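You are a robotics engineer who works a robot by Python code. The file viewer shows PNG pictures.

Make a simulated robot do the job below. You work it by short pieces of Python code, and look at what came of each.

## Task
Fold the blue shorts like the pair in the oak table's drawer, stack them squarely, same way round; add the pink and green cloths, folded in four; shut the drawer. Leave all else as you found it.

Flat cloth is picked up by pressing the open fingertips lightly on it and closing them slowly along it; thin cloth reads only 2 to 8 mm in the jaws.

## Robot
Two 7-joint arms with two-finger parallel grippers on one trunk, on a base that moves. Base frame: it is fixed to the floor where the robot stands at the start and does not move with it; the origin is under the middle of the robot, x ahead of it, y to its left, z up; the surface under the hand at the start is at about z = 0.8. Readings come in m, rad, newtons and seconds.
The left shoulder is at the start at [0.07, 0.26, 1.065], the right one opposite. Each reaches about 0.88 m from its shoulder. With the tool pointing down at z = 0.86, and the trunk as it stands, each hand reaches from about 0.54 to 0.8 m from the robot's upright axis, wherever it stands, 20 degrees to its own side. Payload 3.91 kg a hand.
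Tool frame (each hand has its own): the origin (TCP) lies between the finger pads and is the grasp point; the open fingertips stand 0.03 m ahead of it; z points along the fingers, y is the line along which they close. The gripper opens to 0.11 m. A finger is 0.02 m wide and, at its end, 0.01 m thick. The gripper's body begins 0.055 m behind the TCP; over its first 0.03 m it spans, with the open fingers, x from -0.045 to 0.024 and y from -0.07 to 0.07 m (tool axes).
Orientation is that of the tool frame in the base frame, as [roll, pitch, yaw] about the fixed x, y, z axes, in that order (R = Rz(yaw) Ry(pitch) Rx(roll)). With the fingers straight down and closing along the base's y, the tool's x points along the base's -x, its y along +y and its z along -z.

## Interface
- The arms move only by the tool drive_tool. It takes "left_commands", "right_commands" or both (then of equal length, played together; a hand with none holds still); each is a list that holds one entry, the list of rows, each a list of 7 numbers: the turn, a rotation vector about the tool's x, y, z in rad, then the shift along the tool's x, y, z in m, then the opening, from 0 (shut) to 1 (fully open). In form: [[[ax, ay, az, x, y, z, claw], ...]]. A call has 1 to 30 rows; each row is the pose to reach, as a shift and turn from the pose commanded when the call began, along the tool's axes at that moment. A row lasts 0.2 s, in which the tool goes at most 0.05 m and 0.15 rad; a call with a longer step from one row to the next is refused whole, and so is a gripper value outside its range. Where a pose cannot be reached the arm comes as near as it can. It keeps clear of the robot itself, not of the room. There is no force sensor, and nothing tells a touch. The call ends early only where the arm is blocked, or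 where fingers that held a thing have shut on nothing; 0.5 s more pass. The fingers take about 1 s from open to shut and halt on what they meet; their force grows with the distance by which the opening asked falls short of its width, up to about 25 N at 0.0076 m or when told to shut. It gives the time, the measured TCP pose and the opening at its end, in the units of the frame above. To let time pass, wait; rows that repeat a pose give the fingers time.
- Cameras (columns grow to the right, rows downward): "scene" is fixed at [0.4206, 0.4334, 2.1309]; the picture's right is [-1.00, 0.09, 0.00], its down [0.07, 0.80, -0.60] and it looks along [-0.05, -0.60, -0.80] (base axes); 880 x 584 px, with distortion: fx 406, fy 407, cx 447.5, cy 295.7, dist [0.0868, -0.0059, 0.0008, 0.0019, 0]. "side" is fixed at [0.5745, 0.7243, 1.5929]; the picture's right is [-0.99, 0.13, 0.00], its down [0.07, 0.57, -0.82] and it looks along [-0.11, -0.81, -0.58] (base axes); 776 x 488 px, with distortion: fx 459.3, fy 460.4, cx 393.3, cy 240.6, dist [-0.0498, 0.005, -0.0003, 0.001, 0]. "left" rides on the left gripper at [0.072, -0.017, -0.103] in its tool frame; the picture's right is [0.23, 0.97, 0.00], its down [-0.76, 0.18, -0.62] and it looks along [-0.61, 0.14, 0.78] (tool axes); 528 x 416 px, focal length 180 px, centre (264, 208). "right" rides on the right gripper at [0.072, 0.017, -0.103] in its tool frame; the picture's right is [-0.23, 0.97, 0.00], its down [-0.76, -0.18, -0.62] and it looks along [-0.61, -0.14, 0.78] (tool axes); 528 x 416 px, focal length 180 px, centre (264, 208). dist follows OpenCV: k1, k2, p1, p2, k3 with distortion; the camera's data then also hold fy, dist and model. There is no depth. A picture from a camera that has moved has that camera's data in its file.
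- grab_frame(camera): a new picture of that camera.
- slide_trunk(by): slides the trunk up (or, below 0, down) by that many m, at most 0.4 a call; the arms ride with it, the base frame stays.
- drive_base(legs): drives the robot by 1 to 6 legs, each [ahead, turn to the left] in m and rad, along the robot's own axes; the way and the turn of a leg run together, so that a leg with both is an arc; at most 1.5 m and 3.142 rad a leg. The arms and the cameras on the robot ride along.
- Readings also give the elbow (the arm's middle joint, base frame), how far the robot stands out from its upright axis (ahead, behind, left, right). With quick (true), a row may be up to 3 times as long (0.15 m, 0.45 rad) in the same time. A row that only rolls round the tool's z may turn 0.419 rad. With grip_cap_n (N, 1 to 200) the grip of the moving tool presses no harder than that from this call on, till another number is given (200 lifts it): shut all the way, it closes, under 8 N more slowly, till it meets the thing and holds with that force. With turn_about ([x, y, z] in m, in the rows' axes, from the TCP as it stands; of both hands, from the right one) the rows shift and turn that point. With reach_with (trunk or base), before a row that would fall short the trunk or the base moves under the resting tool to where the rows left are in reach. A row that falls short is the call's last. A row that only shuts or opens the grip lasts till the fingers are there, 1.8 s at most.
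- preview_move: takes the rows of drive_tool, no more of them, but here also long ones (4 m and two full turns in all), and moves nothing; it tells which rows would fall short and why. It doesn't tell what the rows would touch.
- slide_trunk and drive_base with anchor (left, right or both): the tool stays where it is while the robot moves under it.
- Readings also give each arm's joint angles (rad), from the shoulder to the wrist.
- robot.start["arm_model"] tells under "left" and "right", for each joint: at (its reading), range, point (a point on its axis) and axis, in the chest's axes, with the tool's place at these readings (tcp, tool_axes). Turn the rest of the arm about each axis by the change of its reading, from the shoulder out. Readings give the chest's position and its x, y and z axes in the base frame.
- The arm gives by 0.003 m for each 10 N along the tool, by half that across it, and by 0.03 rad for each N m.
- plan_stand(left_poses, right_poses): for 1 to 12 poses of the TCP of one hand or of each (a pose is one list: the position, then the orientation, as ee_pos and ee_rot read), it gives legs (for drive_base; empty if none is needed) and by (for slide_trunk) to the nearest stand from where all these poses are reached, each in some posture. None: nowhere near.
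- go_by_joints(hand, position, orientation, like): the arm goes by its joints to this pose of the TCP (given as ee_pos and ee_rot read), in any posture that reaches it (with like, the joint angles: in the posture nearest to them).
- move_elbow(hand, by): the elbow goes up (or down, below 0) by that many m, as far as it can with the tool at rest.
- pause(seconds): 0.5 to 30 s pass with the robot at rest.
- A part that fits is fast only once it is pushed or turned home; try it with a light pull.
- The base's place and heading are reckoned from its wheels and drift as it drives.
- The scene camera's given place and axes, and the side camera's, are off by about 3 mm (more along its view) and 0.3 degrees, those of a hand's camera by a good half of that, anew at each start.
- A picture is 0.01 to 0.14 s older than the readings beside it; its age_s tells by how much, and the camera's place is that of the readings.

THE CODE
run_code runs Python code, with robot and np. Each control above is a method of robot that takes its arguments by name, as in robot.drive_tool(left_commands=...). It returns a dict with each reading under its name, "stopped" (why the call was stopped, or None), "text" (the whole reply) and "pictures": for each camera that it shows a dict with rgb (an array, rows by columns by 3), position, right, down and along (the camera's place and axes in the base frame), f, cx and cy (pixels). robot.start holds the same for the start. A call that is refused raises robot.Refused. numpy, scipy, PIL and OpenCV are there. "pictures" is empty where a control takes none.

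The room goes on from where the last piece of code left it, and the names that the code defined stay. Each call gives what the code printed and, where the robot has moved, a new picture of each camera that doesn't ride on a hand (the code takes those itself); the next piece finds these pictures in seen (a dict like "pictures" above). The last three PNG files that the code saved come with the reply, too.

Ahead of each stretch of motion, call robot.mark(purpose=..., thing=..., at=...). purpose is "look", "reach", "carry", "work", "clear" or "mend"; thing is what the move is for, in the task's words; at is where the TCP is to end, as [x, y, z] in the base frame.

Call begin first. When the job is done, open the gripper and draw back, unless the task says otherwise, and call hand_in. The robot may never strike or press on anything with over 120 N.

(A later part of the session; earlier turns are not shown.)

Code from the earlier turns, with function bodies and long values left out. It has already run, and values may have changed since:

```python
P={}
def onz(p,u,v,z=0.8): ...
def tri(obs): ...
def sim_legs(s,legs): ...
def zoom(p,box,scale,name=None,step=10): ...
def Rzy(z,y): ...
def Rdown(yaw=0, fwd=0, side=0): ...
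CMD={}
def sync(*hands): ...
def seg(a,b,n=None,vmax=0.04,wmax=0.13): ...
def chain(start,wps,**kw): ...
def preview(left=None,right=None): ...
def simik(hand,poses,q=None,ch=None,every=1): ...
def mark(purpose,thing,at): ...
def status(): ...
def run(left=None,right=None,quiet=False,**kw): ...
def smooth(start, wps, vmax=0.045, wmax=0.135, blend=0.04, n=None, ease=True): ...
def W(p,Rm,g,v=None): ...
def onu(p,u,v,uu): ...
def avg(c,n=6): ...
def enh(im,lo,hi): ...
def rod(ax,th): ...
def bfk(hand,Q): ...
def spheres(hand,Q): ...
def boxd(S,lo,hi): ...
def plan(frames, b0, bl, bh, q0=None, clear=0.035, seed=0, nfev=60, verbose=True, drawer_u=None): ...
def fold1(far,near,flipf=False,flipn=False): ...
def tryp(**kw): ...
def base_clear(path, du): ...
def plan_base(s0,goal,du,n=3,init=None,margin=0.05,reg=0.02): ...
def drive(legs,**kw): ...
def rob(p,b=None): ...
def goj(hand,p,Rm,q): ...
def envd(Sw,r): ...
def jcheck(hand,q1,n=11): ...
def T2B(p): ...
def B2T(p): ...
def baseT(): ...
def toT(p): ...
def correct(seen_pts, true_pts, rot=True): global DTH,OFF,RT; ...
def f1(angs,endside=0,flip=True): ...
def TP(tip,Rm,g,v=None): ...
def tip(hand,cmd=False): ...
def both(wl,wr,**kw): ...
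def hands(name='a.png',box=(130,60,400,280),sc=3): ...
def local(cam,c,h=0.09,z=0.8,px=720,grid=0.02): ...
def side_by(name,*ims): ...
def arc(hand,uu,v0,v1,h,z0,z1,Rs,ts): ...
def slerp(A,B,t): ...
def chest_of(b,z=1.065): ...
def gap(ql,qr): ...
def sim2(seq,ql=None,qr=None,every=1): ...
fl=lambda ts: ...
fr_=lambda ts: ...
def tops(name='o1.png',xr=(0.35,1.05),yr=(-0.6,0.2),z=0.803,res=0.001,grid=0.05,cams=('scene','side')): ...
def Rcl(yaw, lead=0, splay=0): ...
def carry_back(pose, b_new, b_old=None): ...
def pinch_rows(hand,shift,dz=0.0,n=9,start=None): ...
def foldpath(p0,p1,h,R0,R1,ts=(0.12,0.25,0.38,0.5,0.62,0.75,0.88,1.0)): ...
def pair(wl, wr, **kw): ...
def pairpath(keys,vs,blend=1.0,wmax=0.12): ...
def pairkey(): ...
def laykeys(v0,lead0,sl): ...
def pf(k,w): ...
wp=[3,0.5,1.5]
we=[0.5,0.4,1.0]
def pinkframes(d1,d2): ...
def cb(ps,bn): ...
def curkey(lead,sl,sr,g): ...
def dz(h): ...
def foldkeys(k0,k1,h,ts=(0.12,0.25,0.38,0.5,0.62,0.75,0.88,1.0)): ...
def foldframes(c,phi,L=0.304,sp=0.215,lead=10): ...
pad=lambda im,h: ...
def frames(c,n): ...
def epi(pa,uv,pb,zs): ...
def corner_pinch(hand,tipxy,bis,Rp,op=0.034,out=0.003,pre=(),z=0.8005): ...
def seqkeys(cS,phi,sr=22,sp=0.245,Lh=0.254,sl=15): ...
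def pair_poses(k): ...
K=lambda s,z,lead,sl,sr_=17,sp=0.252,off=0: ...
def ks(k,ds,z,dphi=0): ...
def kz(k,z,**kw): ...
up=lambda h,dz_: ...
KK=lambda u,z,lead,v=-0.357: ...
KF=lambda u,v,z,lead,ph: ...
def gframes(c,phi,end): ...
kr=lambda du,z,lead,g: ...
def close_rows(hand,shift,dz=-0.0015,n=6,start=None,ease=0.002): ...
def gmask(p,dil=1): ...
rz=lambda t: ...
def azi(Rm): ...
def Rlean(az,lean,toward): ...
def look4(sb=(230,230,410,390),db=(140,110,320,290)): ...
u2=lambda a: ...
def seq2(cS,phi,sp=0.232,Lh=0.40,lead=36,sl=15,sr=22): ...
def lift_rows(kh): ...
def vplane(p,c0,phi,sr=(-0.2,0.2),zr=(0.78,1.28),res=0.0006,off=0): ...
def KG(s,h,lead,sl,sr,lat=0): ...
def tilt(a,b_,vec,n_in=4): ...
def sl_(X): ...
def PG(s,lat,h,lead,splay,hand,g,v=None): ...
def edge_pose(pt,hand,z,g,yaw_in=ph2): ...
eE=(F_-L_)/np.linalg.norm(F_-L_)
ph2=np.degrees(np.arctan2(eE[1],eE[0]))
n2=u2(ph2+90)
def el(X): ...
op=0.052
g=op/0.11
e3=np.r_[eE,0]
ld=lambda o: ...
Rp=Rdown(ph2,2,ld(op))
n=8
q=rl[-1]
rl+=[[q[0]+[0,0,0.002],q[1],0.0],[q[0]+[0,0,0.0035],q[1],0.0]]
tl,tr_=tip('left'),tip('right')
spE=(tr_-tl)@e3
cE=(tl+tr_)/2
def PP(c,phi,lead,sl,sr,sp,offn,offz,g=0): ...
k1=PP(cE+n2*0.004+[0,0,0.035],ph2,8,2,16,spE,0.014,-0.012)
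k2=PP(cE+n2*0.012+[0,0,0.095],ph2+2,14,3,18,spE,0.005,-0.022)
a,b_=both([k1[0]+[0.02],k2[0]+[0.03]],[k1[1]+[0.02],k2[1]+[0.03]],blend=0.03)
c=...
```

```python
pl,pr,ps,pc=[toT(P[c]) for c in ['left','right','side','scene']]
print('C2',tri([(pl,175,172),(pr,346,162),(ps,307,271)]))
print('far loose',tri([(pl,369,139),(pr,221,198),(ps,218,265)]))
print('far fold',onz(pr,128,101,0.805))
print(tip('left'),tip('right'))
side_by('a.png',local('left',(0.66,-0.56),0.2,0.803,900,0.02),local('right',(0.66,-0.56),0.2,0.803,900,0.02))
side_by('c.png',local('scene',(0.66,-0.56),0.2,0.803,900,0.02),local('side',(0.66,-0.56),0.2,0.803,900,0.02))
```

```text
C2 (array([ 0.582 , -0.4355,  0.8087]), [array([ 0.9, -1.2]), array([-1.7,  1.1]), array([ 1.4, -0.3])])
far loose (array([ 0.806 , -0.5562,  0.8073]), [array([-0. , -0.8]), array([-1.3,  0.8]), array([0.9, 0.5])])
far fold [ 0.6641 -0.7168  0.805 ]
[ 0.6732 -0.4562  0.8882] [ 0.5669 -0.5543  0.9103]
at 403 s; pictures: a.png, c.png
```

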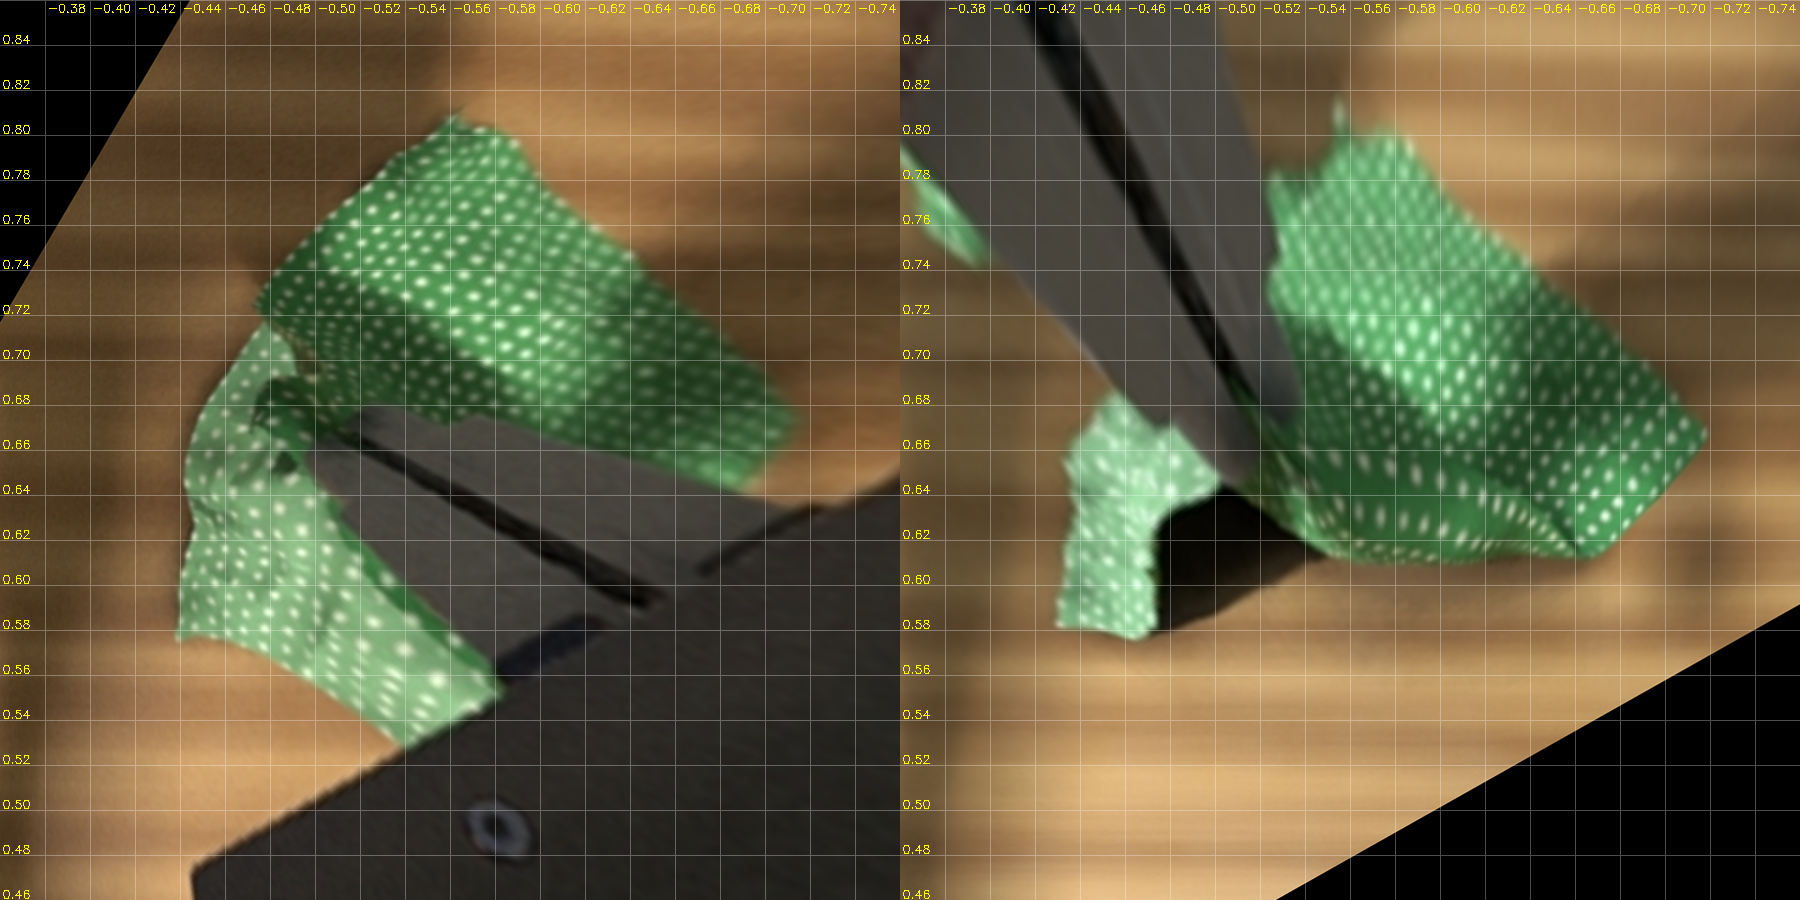

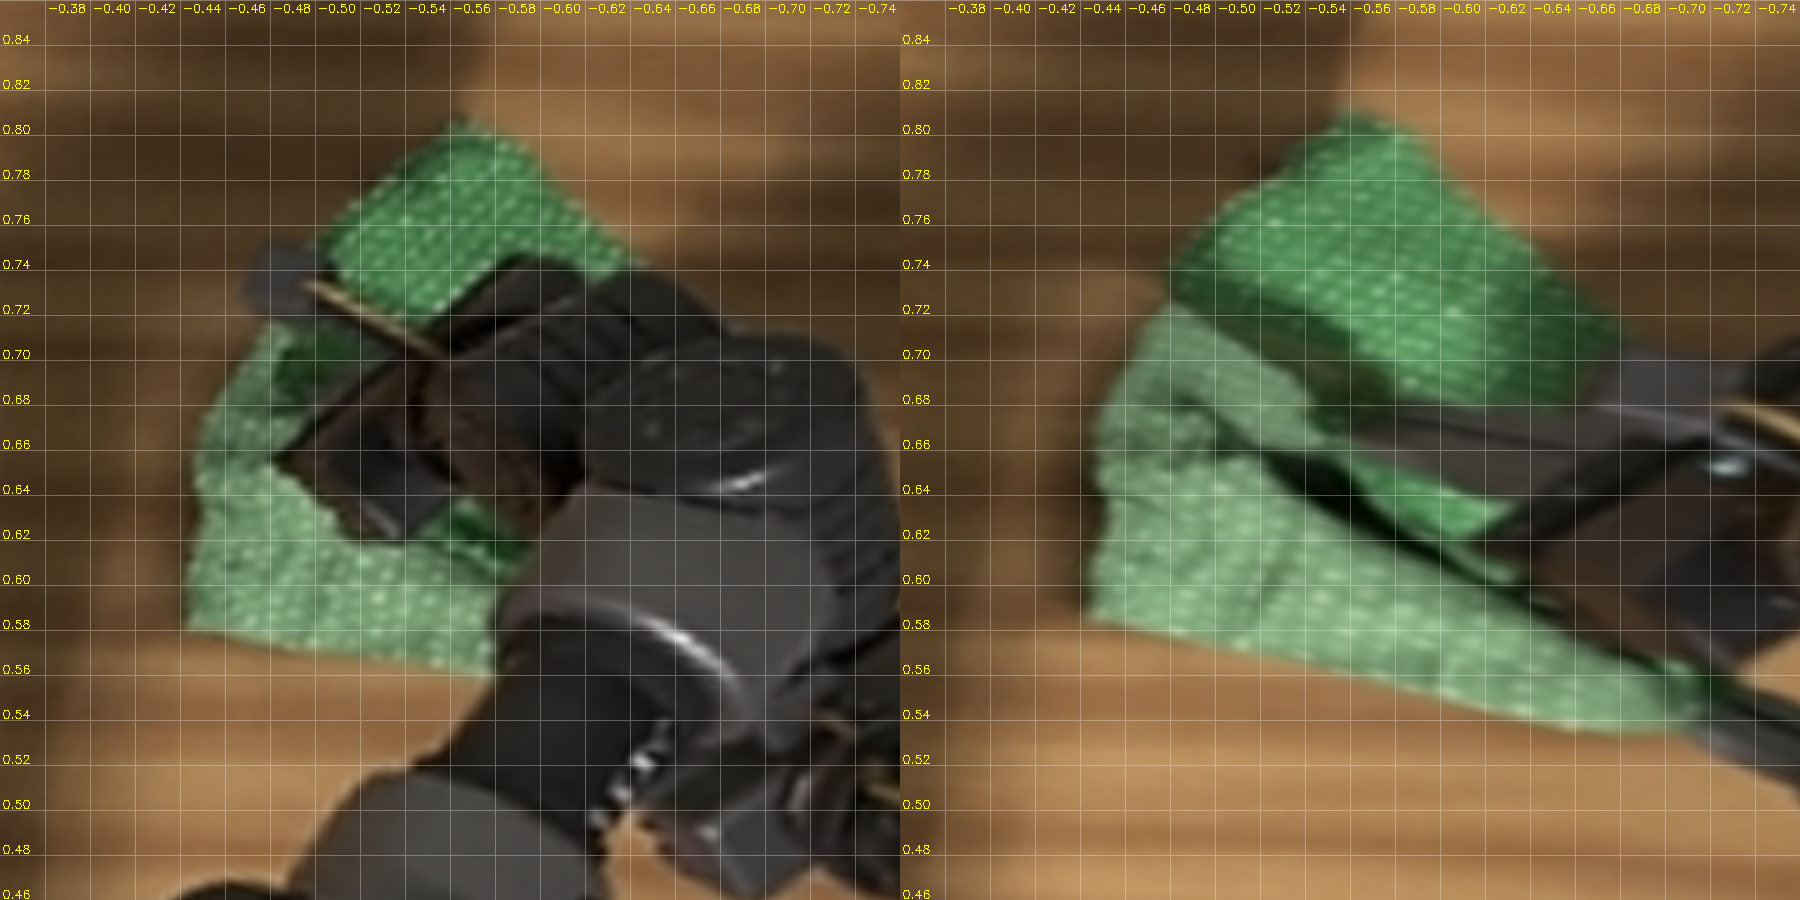

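```python
wl=[TP([0.625,-0.468,0.862],Rdown(-133,5,6),0,0.022),TP([0.578,-0.478,0.838],Rdown(-130,6,2),0,0.018)]
wr=[TP([0.515,-0.572,0.85],Rdown(47,16,-4),0,0.022),TP([0.476,-0.588,0.809],Rdown(50,13,0),0,0.018)]
a,b_=both(wl,wr,blend=0.025)
if tryp(left=a,right=b_):
    mark('mend','green cloth',b_[-1][0]); run(left=a,right=b_)
for c in ['scene','side','left','right']: P[c]=avg(c,3)
hands('b.png',(110,20,420,260),3)
side_by('a.png',local('left',(0.61,-0.56),0.2,0.803,900,0.02),local('side',(0.61,-0.56),0.2,0.803,900,0.02))
```

```text
8 every row is in reach
left p=[ 0.5801 -0.4742  0.8672] dp=[ 0.0009  0.0007 -0.0006] drot=[-0.006  0.001 -0.004] open=0.0021 q=[ 1.76  0.29 -1.95  1.14 -1.26  0.38  0.48]
right p=[ 0.472  -0.5932  0.8382] dp=[ 0.0003 -0.     -0.    ] drot=[-0.002  0.006  0.003] open=0.0023 q=[ 1.7  -0.03 -1.86  1.3  -1.1   0.16  1.78]
t=405.3 base=[-0.085 -0.463 -0.305] chest z=1.110 stopped=None
at 405 s; pictures: scene, side, b.png, a.png
```

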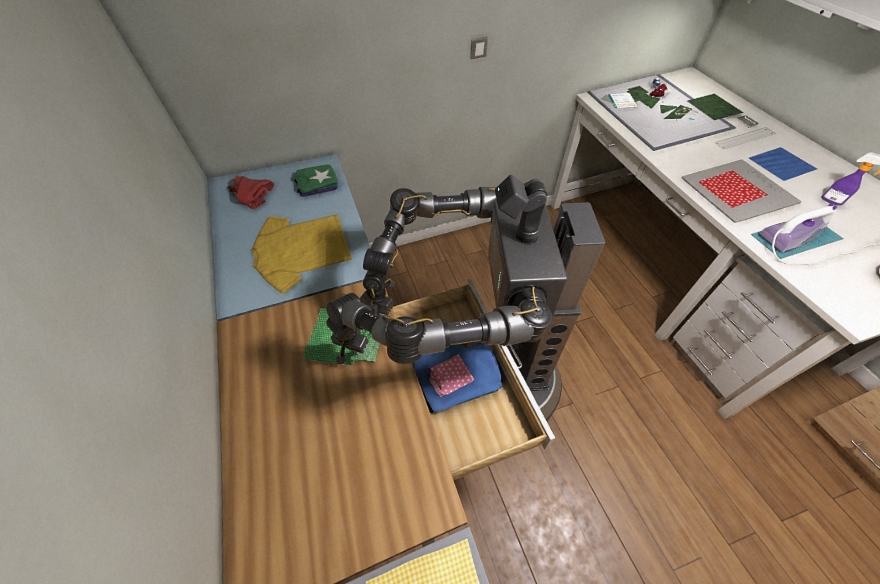

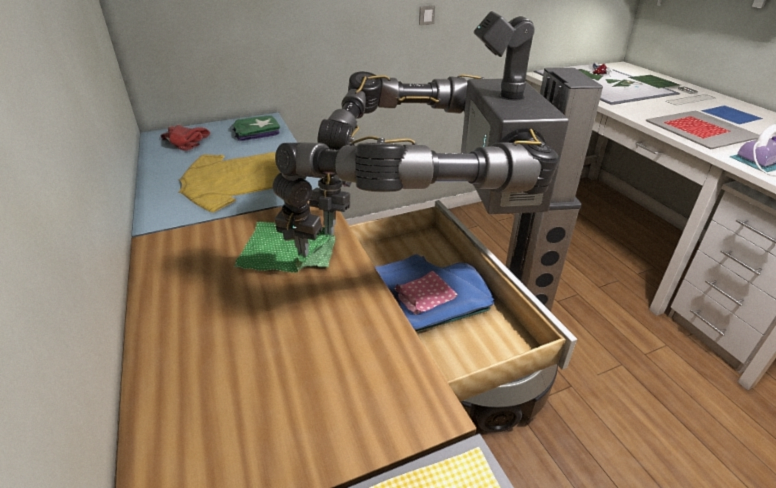

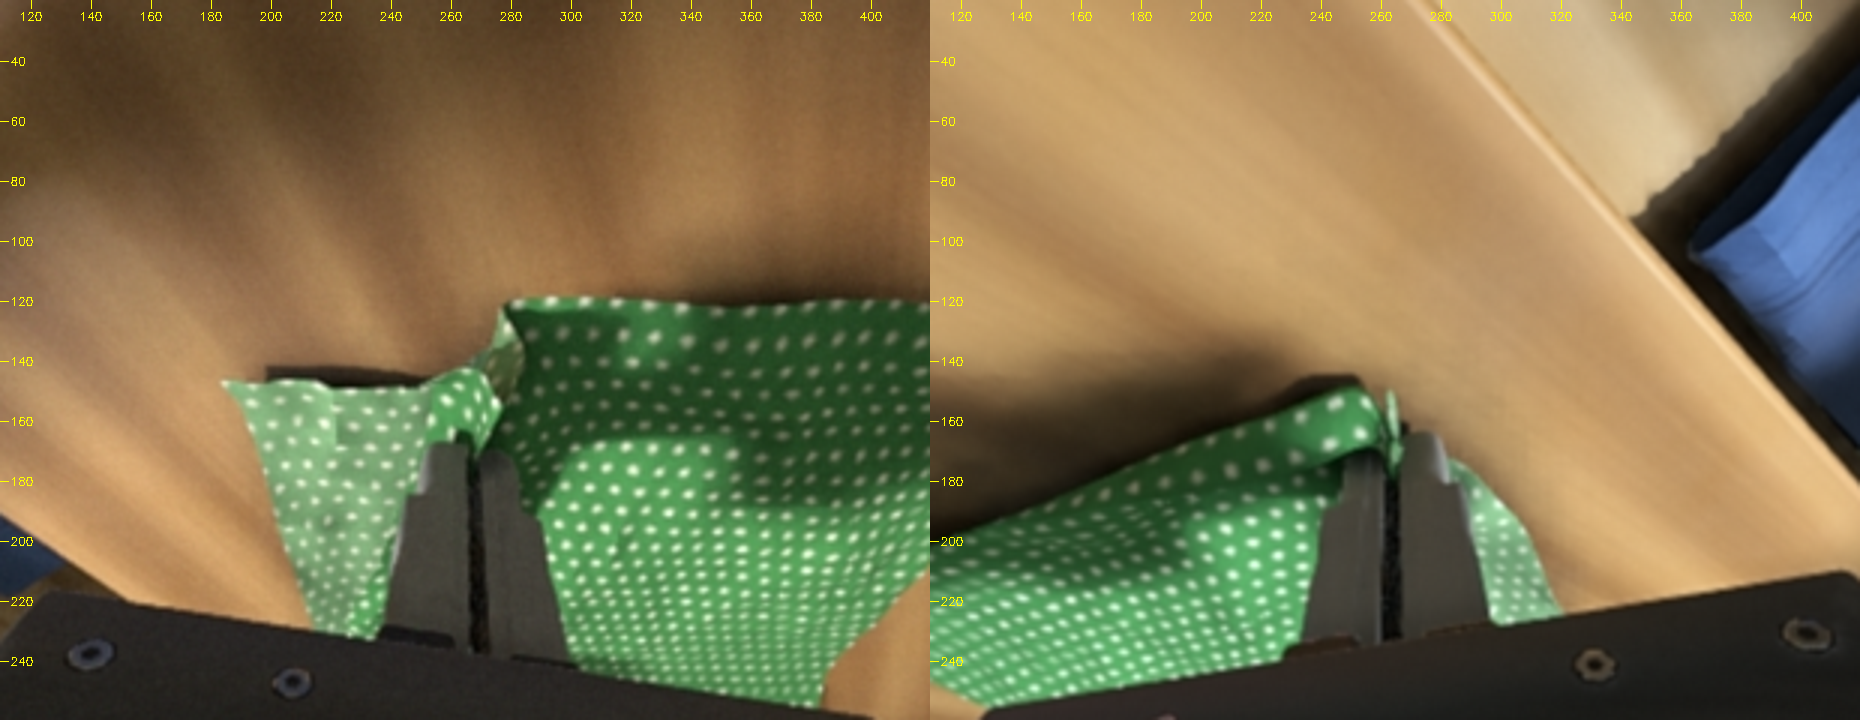

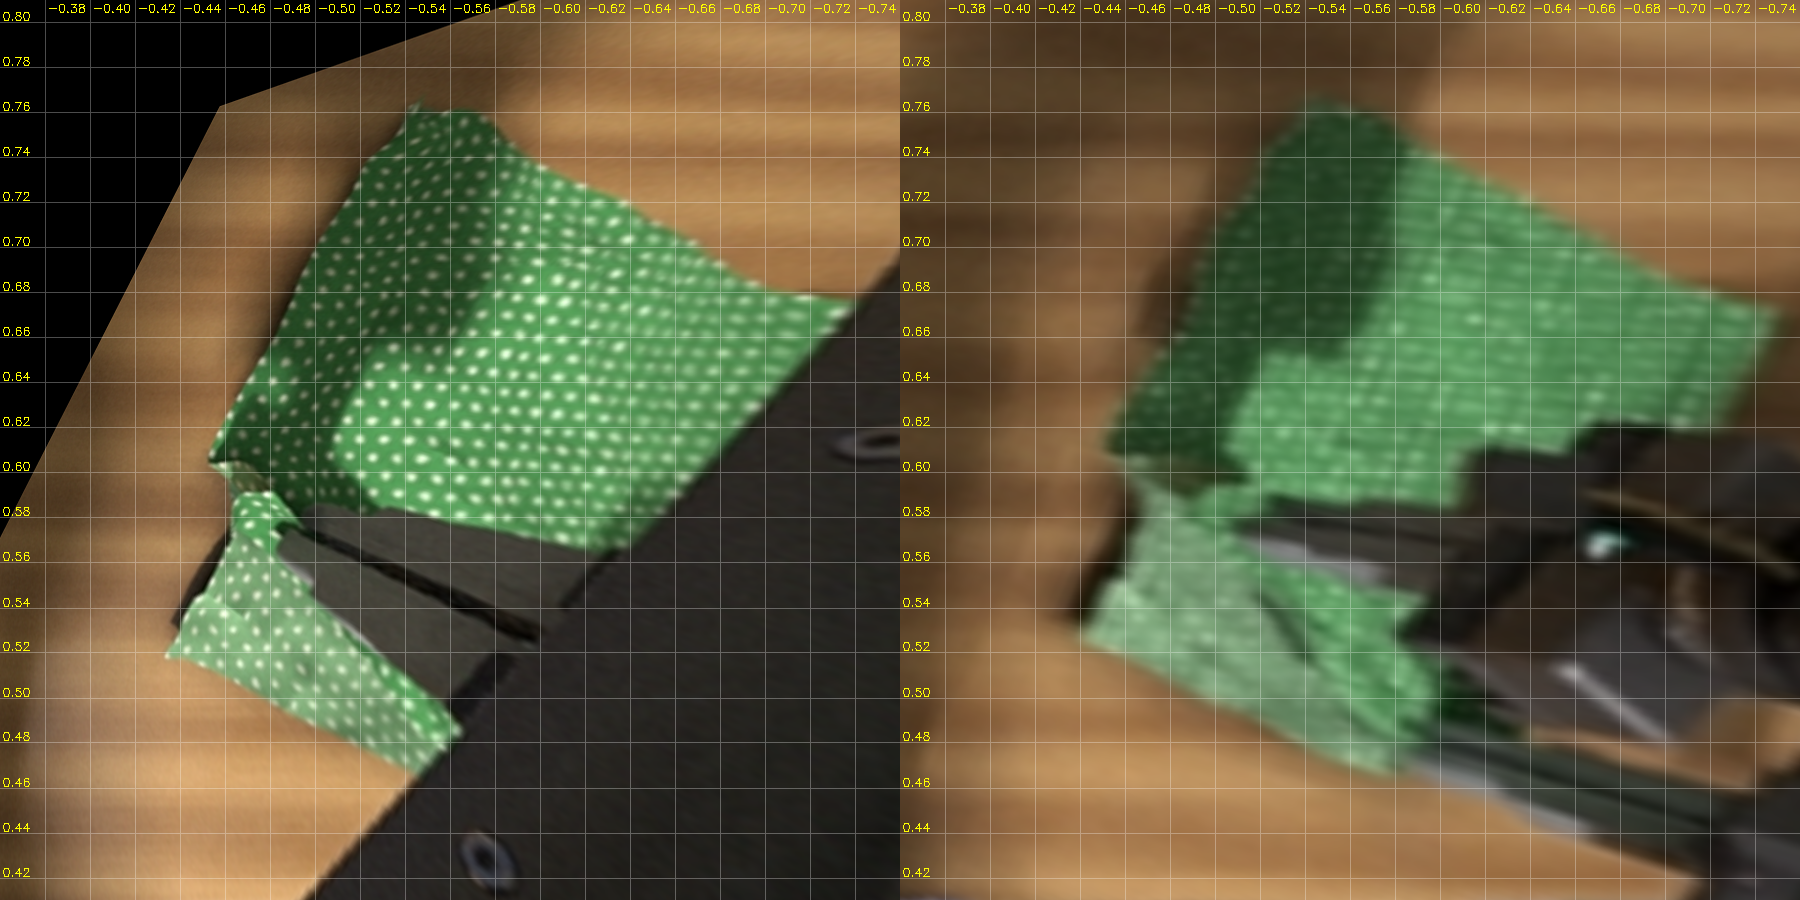

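```python
def drag_pose(Lt,ph,z=0.811,sl=8,sr=14,lead=2):
    Lt=np.array([*Lt,z]); Rt=Lt+0.1445*u2(ph)-0.0226*u2(ph+90)
    return TP(Lt,Rdown(ph,sl,lead),0),TP(Rt,Rdown(ph+180,sr,-lead),0)
k1=drag_pose((0.535,-0.463),-114,0.814); k2=drag_pose((0.47,-0.445),-107); k3=drag_pose((0.405,-0.43),-101,sl=10,sr=16)
print([np.round(k[1][0],3) for k in (k1,k2,k3)])
a,b_=both([k1[0]+[0.02],k2[0]+[0.02],k3[0]+[0.02]],[k1[1]+[0.0095],k2[1]+[0.015],k3[1]+[0.015]],blend=0.025)
print([round(float(np.linalg.norm(x[0]+0.03*x[1][:,2]-y[0]-0.03*y[1][:,2])),3) for x,y in zip(a,b_)])
gl=TP([0.385,-0.43,0.803],Rdown(-100,8,50),0.6)
ok=tryp(left=a+[TP([0.39,-0.42,0.85],Rdown(-100,8,25),0.6),gl],right=b_+[b_[-1]]*2)
```

```text
[array([ 0.452, -0.592,  0.843]), array([ 0.403, -0.583,  0.84 ]), array([ 0.353, -0.575,  0.84 ])]
[0.151, 0.149, 0.148, 0.148, 0.147, 0.147, 0.147, 0.147, 0.146, 0.146, 0.146]
13 left hand would fall short: row 13 (row 13: joint 3, 4 at its end (1 is at the shoulder); short by 0.05 m and 0.384 rad; the last pose is in reach with the trunk moved by 0.05 m; with reach_with the robot looks for a place from which the rows are in reach)
at 405 s; pictures: scene, side
```

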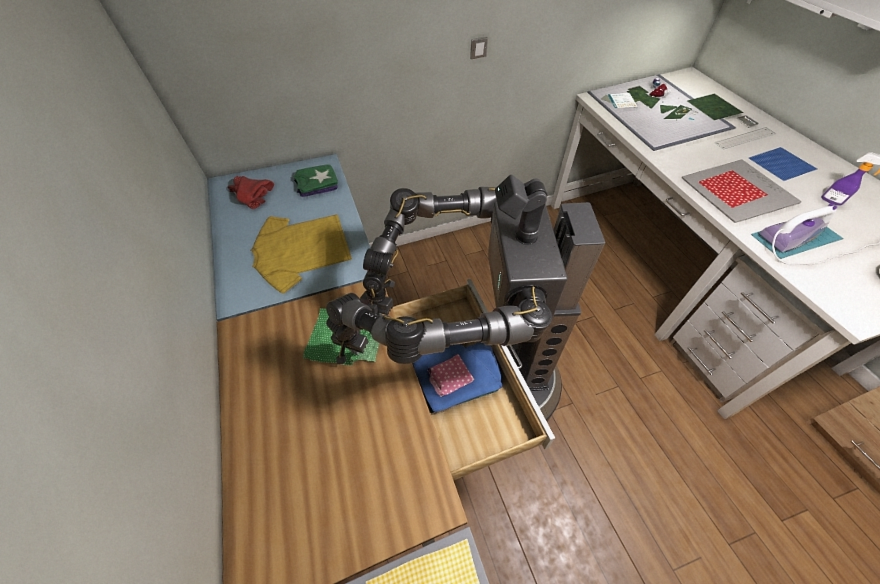

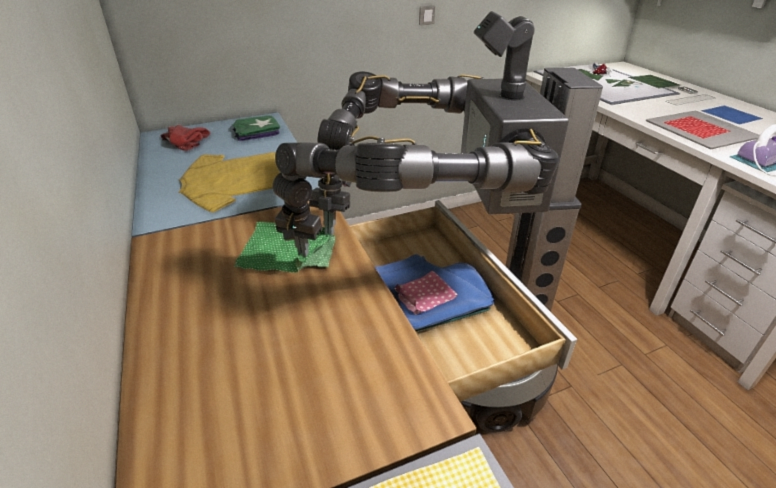

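```python
rt=k3[1][0]+0.03*k3[1][1][:,2]
fg={'left':(np.array([0.385,-0.43,0.803]),Rdown(-100,8,50),[3,1,2]),'right':(rt,k3[1][1],[1,1,1])}
fr2=[fg,pf([0.36,-0.42,1.10,-93,20,15,15,0.146,0],we),pf([0.35,-0.337,1.04,-90,15,18,18,0.146,0],we),pf([0.155,-0.337,0.80,-90,-12,18,18,0.146,0],we),pf([0.315,-0.337,0.745,-90,12,18,18,0.146,0],wp)]
for leg in ([-0.12,0.2],[-0.16,0.2],[-0.18,0.3]):
    gI=sim_legs(baseT(),np.array([leg]))[-1]; b0=np.r_[gI,1.11]; print(leg)
    s,inf,Q=plan(fr2,b0,b0-1e-3,b0+1e-3,drawer_u=0.025)
```

```text
[-0.12, 0.2]
cost 0.019 base [-0.203 -0.438 -0.104  1.111] arm gap [0.085 0.095 0.108 0.106 0.107]
  left 0 err 0.000 z [ 0.74 -0.22 -0.64] y [ 0.65 -0.01  0.76] q [ 1.75  0.12 -2.21  2.   -1.   -0.96  1.83]
  left 1 err 0.000 z [ 0.37 -0.27 -0.89] y [0.93 0.05 0.37] q [ 2.38  0.52 -1.9   1.89 -1.11  0.33  1.57]
  left 2 err 0.000 z [ 0.27 -0.3  -0.92] y [0.96 0.08 0.26] q [ 2.36  0.74 -2.02  2.   -1.05  0.35  1.48]
  left 3 err 0.000 z [-0.22 -0.3  -0.93] y [ 0.97 -0.07 -0.21] q [ 1.9   0.79 -2.21  2.35 -0.81  0.12  1.53]
  left 4 err 0.000 z [ 0.21 -0.29 -0.93] y [0.98 0.06 0.2 ] q [ 1.76  0.73 -2.24  2.06 -0.67 -0.25  1.32]
  right 0 err 0.000 z [ 0.08  0.26 -0.96] y [-0.98  0.2  -0.03] q [ 1.78  0.29 -2.01  1.6  -0.9   0.2   1.45]
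  right 1 err 0.000 z [ 0.36  0.24 -0.9 ] y [-0.93  0.14 -0.33] q [ 2.3   0.17 -1.8   1.61 -1.09  0.39  1.58]
  right 2 err 0.000 z [ 0.27  0.32 -0.91] y [-0.96  0.09 -0.26] q [ 2.17  0.03 -1.8   1.55 -0.98  0.35  1.63]
  right 3 err 0.000 z [-0.22  0.29 -0.93] y [-0.98 -0.07  0.21] q [ 1.74  0.01 -1.92  1.91 -0.85  0.2   1.78]
  right 4 err 0.000 z [ 0.21  0.3  -0.93] y [-0.98  0.06 -0.2 ] q [ 1.68 -0.04 -2.07  1.62 -0.76 -0.12  1.58]
[-0.16, 0.2]
cost 0.017 base [-0.242 -0.43  -0.104  1.111] arm gap [0.084 0.095 0.108 0.106 0.107]
  left 0 err 0.000 z [ 0.74 -0.22 -0.64] y [ 0.65 -0.01  0.76] q [ 1.78  0.12 -2.27  1.87 -0.79 -0.86  1.64]
  left 1 err 0.000 z [ 0.37 -0.27 -0.89] y [0.93 0.05 0.37] q [ 2.38  0.45 -2.    1.74 -1.02  0.37  1.48]
  left 2 err 0.000 z [ 0.27 -0.3  -0.92] y [0.96 0.08 0.26] q [ 2.35  0.66 -2.11  1.84 -0.98  0.39  1.41]
  left 3 err 0.000 z [-0.22 -0.3  -0.93] y [ 0.97 -0.07 -0.21] q [ 1.92  0.73 -2.25  2.22 -0.77  0.2   1.48]
  left 4 err 0.000 z [ 0.21 -0.29 -0.93] y [0.98 0.06 0.2 ] q [ 1.78  0.67 -2.28  1.92 -0.62 -0.14  1.29]
  right 0 err 0.000 z [ 0.09  0.26 -0.96] y [-0.98  0.2  -0.03] q [ 1.77  0.25 -2.04  1.42 -0.9   0.29  1.34]
  right 1 err 0.000 z [ 0.36  0.24 -0.9 ] y [-0.93  0.14 -0.33] q [ 2.27  0.14 -1.86  1.45 -1.08  0.43  1.45]
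  right 2 err 0.000 z [ 0.28  0.32 -0.91] y [-0.96  0.09 -0.26] q [ 2.15  0.   -1.86  1.39 -0.97  0.41  1.51]
  right 3 err 0.000 z [-0.22  0.29 -0.93] y [-0.97 -0.07  0.21] q [ 1.74  0.03 -1.93  1.79 -0.86  0.29  1.67]
  right 4 err 0.000 z [ 0.21  0.3  -0.93] y [-0.98  0.06 -0.2 ] q [ 1.66 -0.04 -2.08  1.48 -0.74 -0.03  1.47]
[-0.18, 0.3]
cost 0.016 base [-0.263 -0.435 -0.004  1.111] arm gap [0.084 0.096 0.108 0.105 0.107]
  left 0 err 0.000 z [ 0.74 -0.22 -0.64] y [ 0.65 -0.01  0.76] q [ 1.79  0.02 -2.3   1.72 -0.62 -0.74  1.49]
  left 1 err 0.000 z [ 0.37 -0.28 -0.89] y [0.93 0.05 0.37] q [ 2.35  0.3  -2.06  1.55 -0.92  0.44  1.4 ]
  left 2 err 0.000 z [ 0.27 -0.3  -0.91] y [0.96 0.08 0.26] q [ 2.29  0.49 -2.14  1.65 -0.89  0.47  1.33]
  left 3 err 0.000 z [-0.22 -0.3  -0.93] y [ 0.97 -0.07 -0.21] q [ 1.91  0.57 -2.24  2.05 -0.75  0.31  1.41]
  left 4 err 0.000 z [ 0.21 -0.3  -0.93] y [0.98 0.06 0.2 ] q [ 1.76  0.5  -2.27  1.74 -0.59 -0.02  1.25]
  right 0 err 0.000 z [ 0.09  0.26 -0.96] y [-0.98  0.2  -0.03] q [ 1.78  0.36 -2.05  1.44 -0.9   0.28  1.36]
  right 1 err 0.000 z [ 0.36  0.24 -0.9 ] y [-0.93  0.14 -0.33] q [ 2.28  0.23 -1.9   1.47 -1.1   0.42  1.46]
  right 2 err 0.000 z [ 0.28  0.32 -0.91] y [-0.96  0.09 -0.26] q [ 2.15  0.1  -1.89  1.41 -0.99  0.39  1.52]
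  right 3 err 0.000 z [-0.22  0.29 -0.93] y [-0.98 -0.07  0.21] q [ 1.75  0.13 -1.95  1.81 -0.86  0.28  1.68]
  right 4 err 0.000 z [ 0.21  0.3  -0.93] y [-0.98  0.06 -0.2 ] q [ 1.67  0.07 -2.09  1.5  -0.74 -0.04  1.49]
at 405 s; pictures: none, as the robot has not moved
```

```python
mark('mend','green cloth',a[-1][0]); run(left=a,right=b_)
for c in ['scene','side','left','right']: P[c]=avg(c,3)
hands('b.png',(110,20,420,260),3)
side_by('a.png',local('left',(0.49,-0.52),0.2,0.803,900,0.02),local('side',(0.49,-0.52),0.2,0.803,900,0.02))
```

```text
left p=[ 0.4054 -0.4247  0.8401] dp=[ 0.0005  0.     -0.0004] drot=[0.    0.003 0.002] open=0.0021 q=[ 1.7   0.62 -1.8   2.11 -1.21 -0.02  1.6 ]
right p=[ 0.3524 -0.5753  0.84  ] dp=[-0.0002  0.0002  0.0002] drot=[-0.001  0.001 -0.002] open=0.0023 q=[ 1.72  0.12 -1.83  1.85 -1.02  0.03  1.63]
t=408.1 base=[-0.085 -0.463 -0.305] chest z=1.110 stopped=None
at 408 s; pictures: scene, side, b.png, a.png
```

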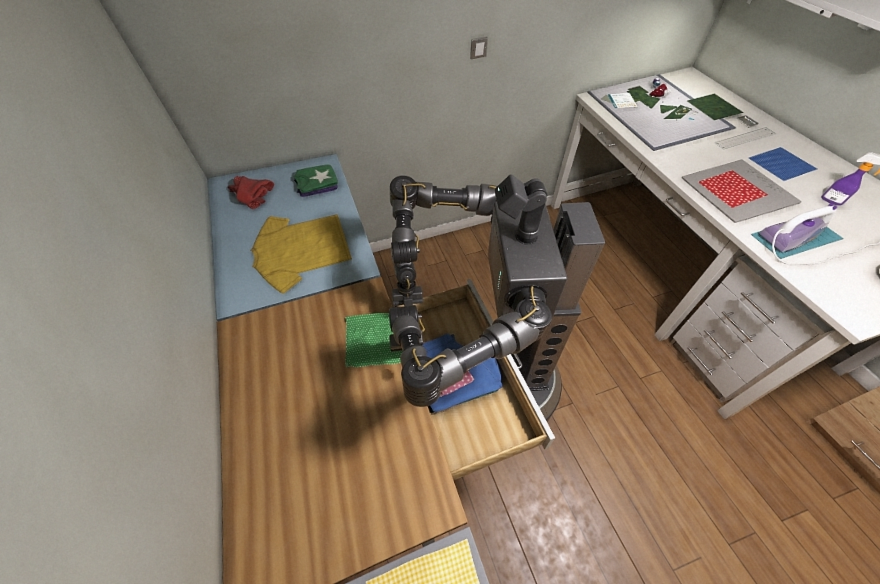

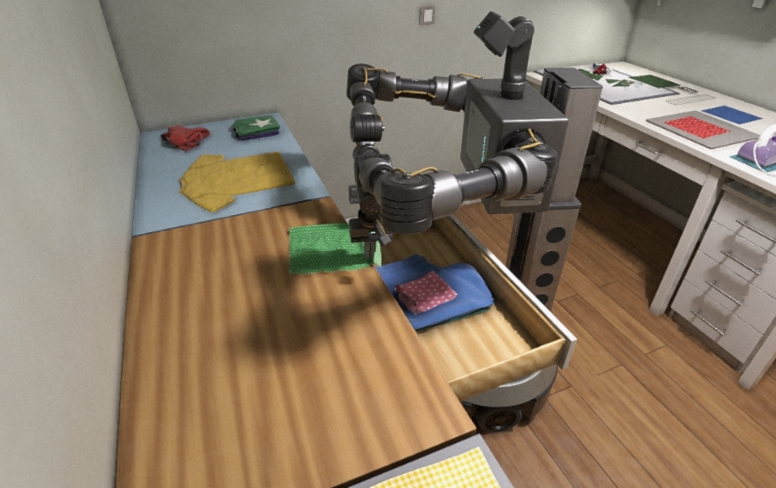

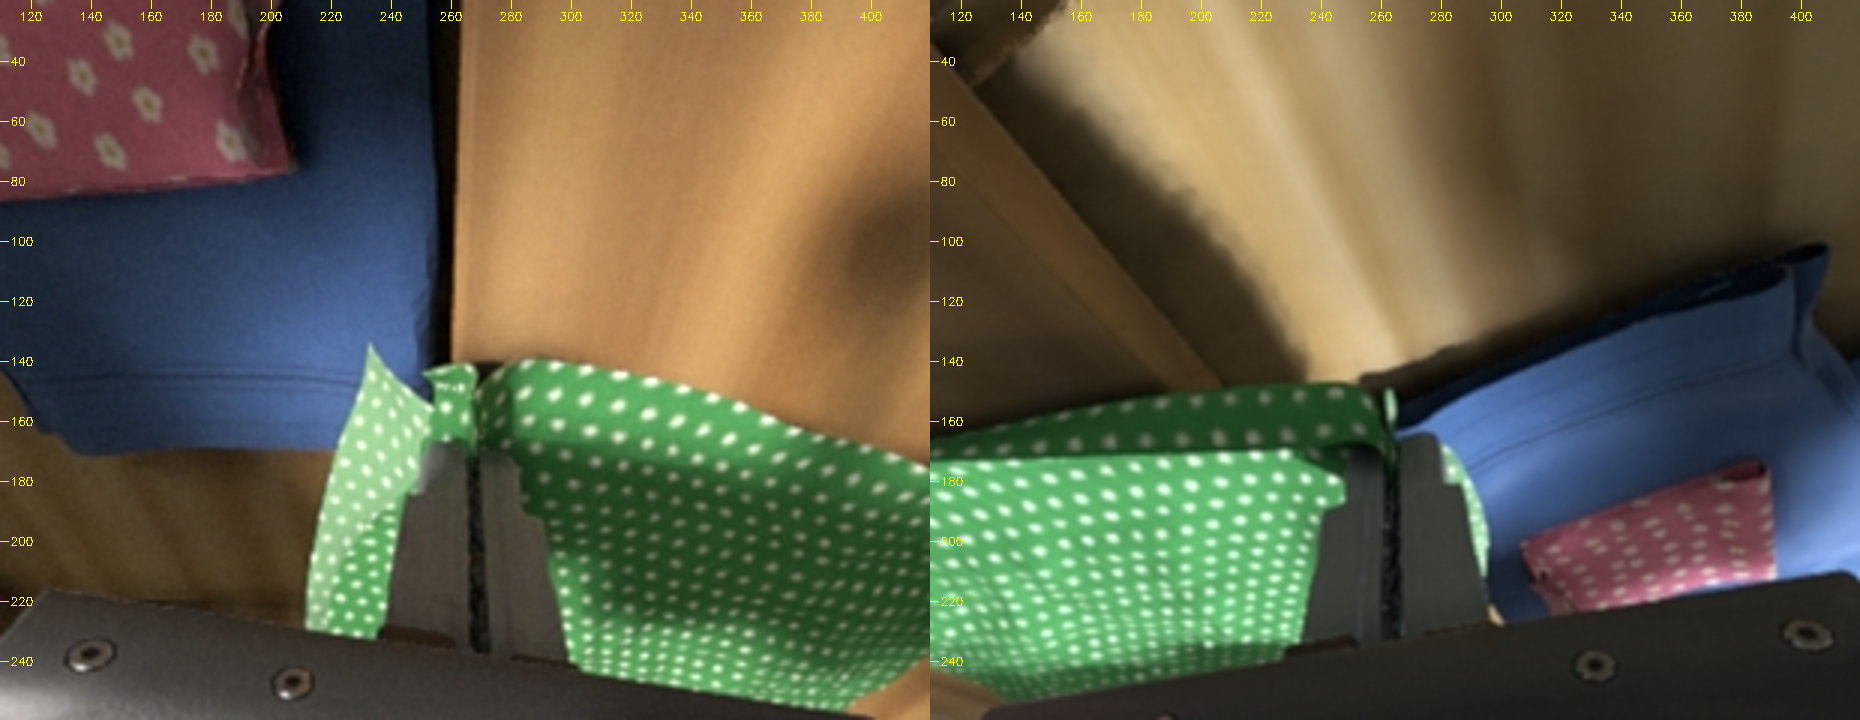

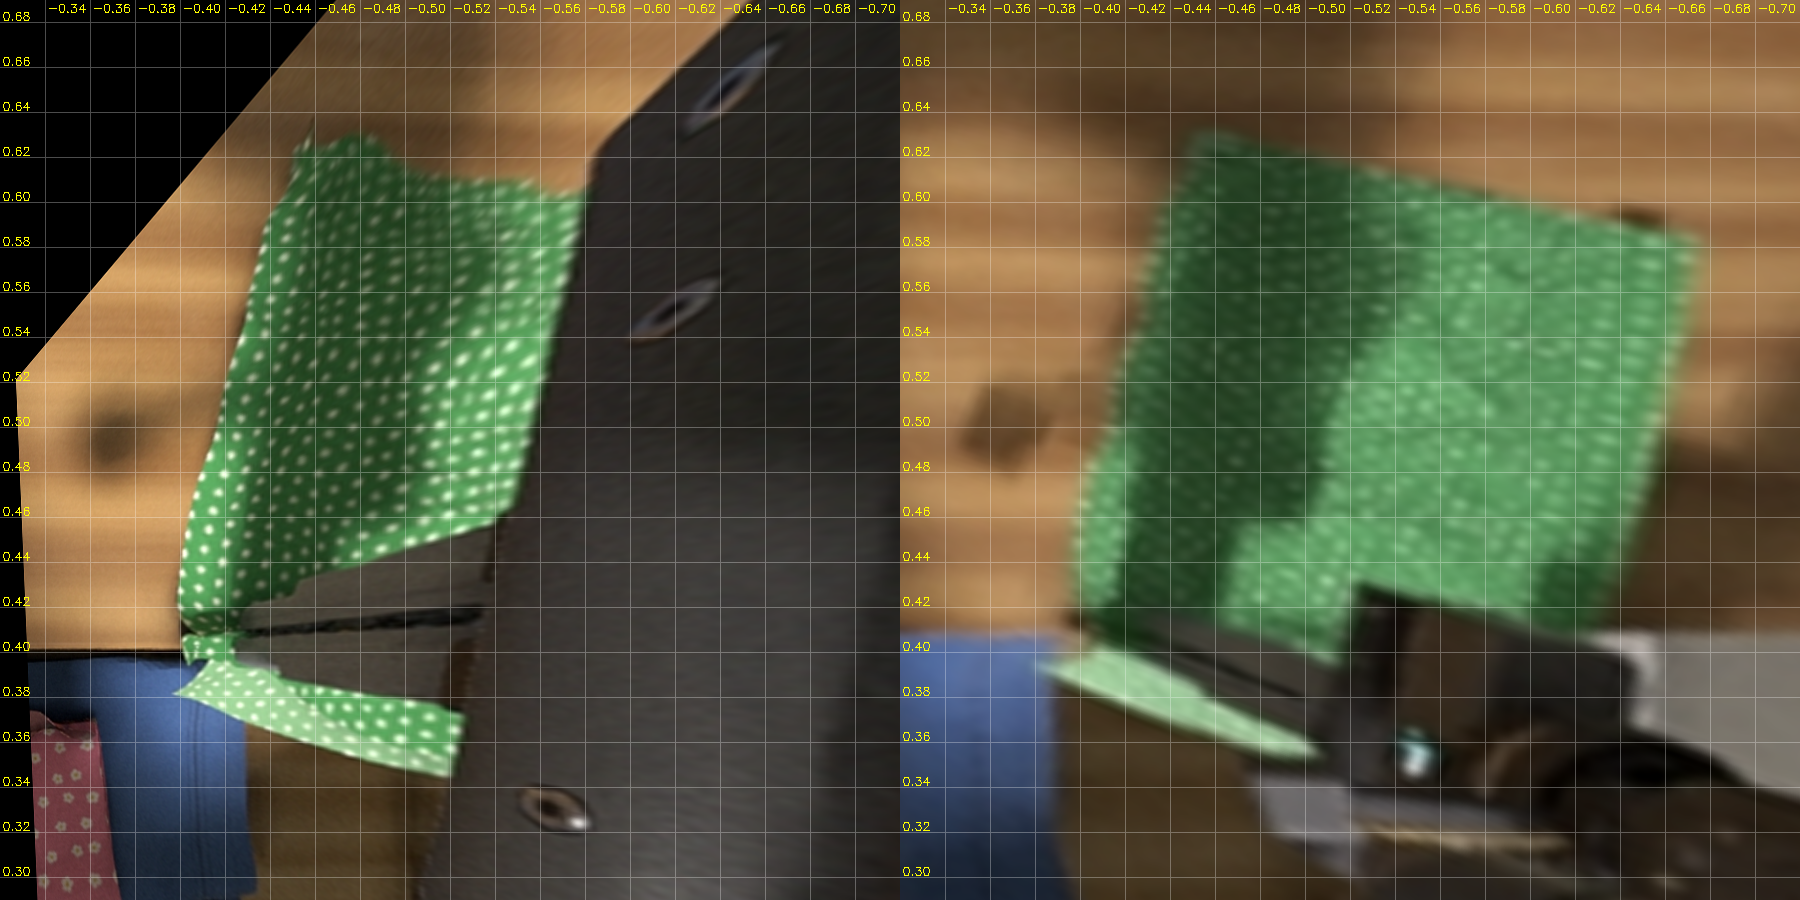

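```python
mark('carry','green cloth',CMD['left'][0])
drive([[-0.18,0.3]],anchor='both'); sync()
for h in CMD: CMD[h][2]=0
print(tip('left'),tip('right'))
for c in ['scene','side','left','right']: P[c]=avg(c,3)
hands('b.png',(110,20,420,260),3)
side_by('a.png',local('left',(0.42,-0.45),0.12,0.803,900,0.02),zoom(P['side'],(330,210,420,300),10,None,10))
```

```text
left p=[ 0.4054 -0.4206  0.8406] dp=[0.0004 0.0041 0.0001] drot=[-0.001  0.001  0.012] open=0.0021 q=[ 1.66 -0.22 -2.16  0.56 -1.13  0.68  0.74]
right p=[ 0.3533 -0.5725  0.8401] dp=[0.0006 0.0029 0.0003] drot=[0.    0.002 0.007] open=0.0023 q=[ 1.73  0.37 -1.95  1.43 -0.99  0.24  1.32]
t=412.8 base=[-0.261 -0.442  0.006] chest z=1.111 stopped=None
[ 0.4054 -0.426   0.8111] [ 0.3557 -0.5646  0.8113]
at 413 s; pictures: scene, side, b.png, a.png
```

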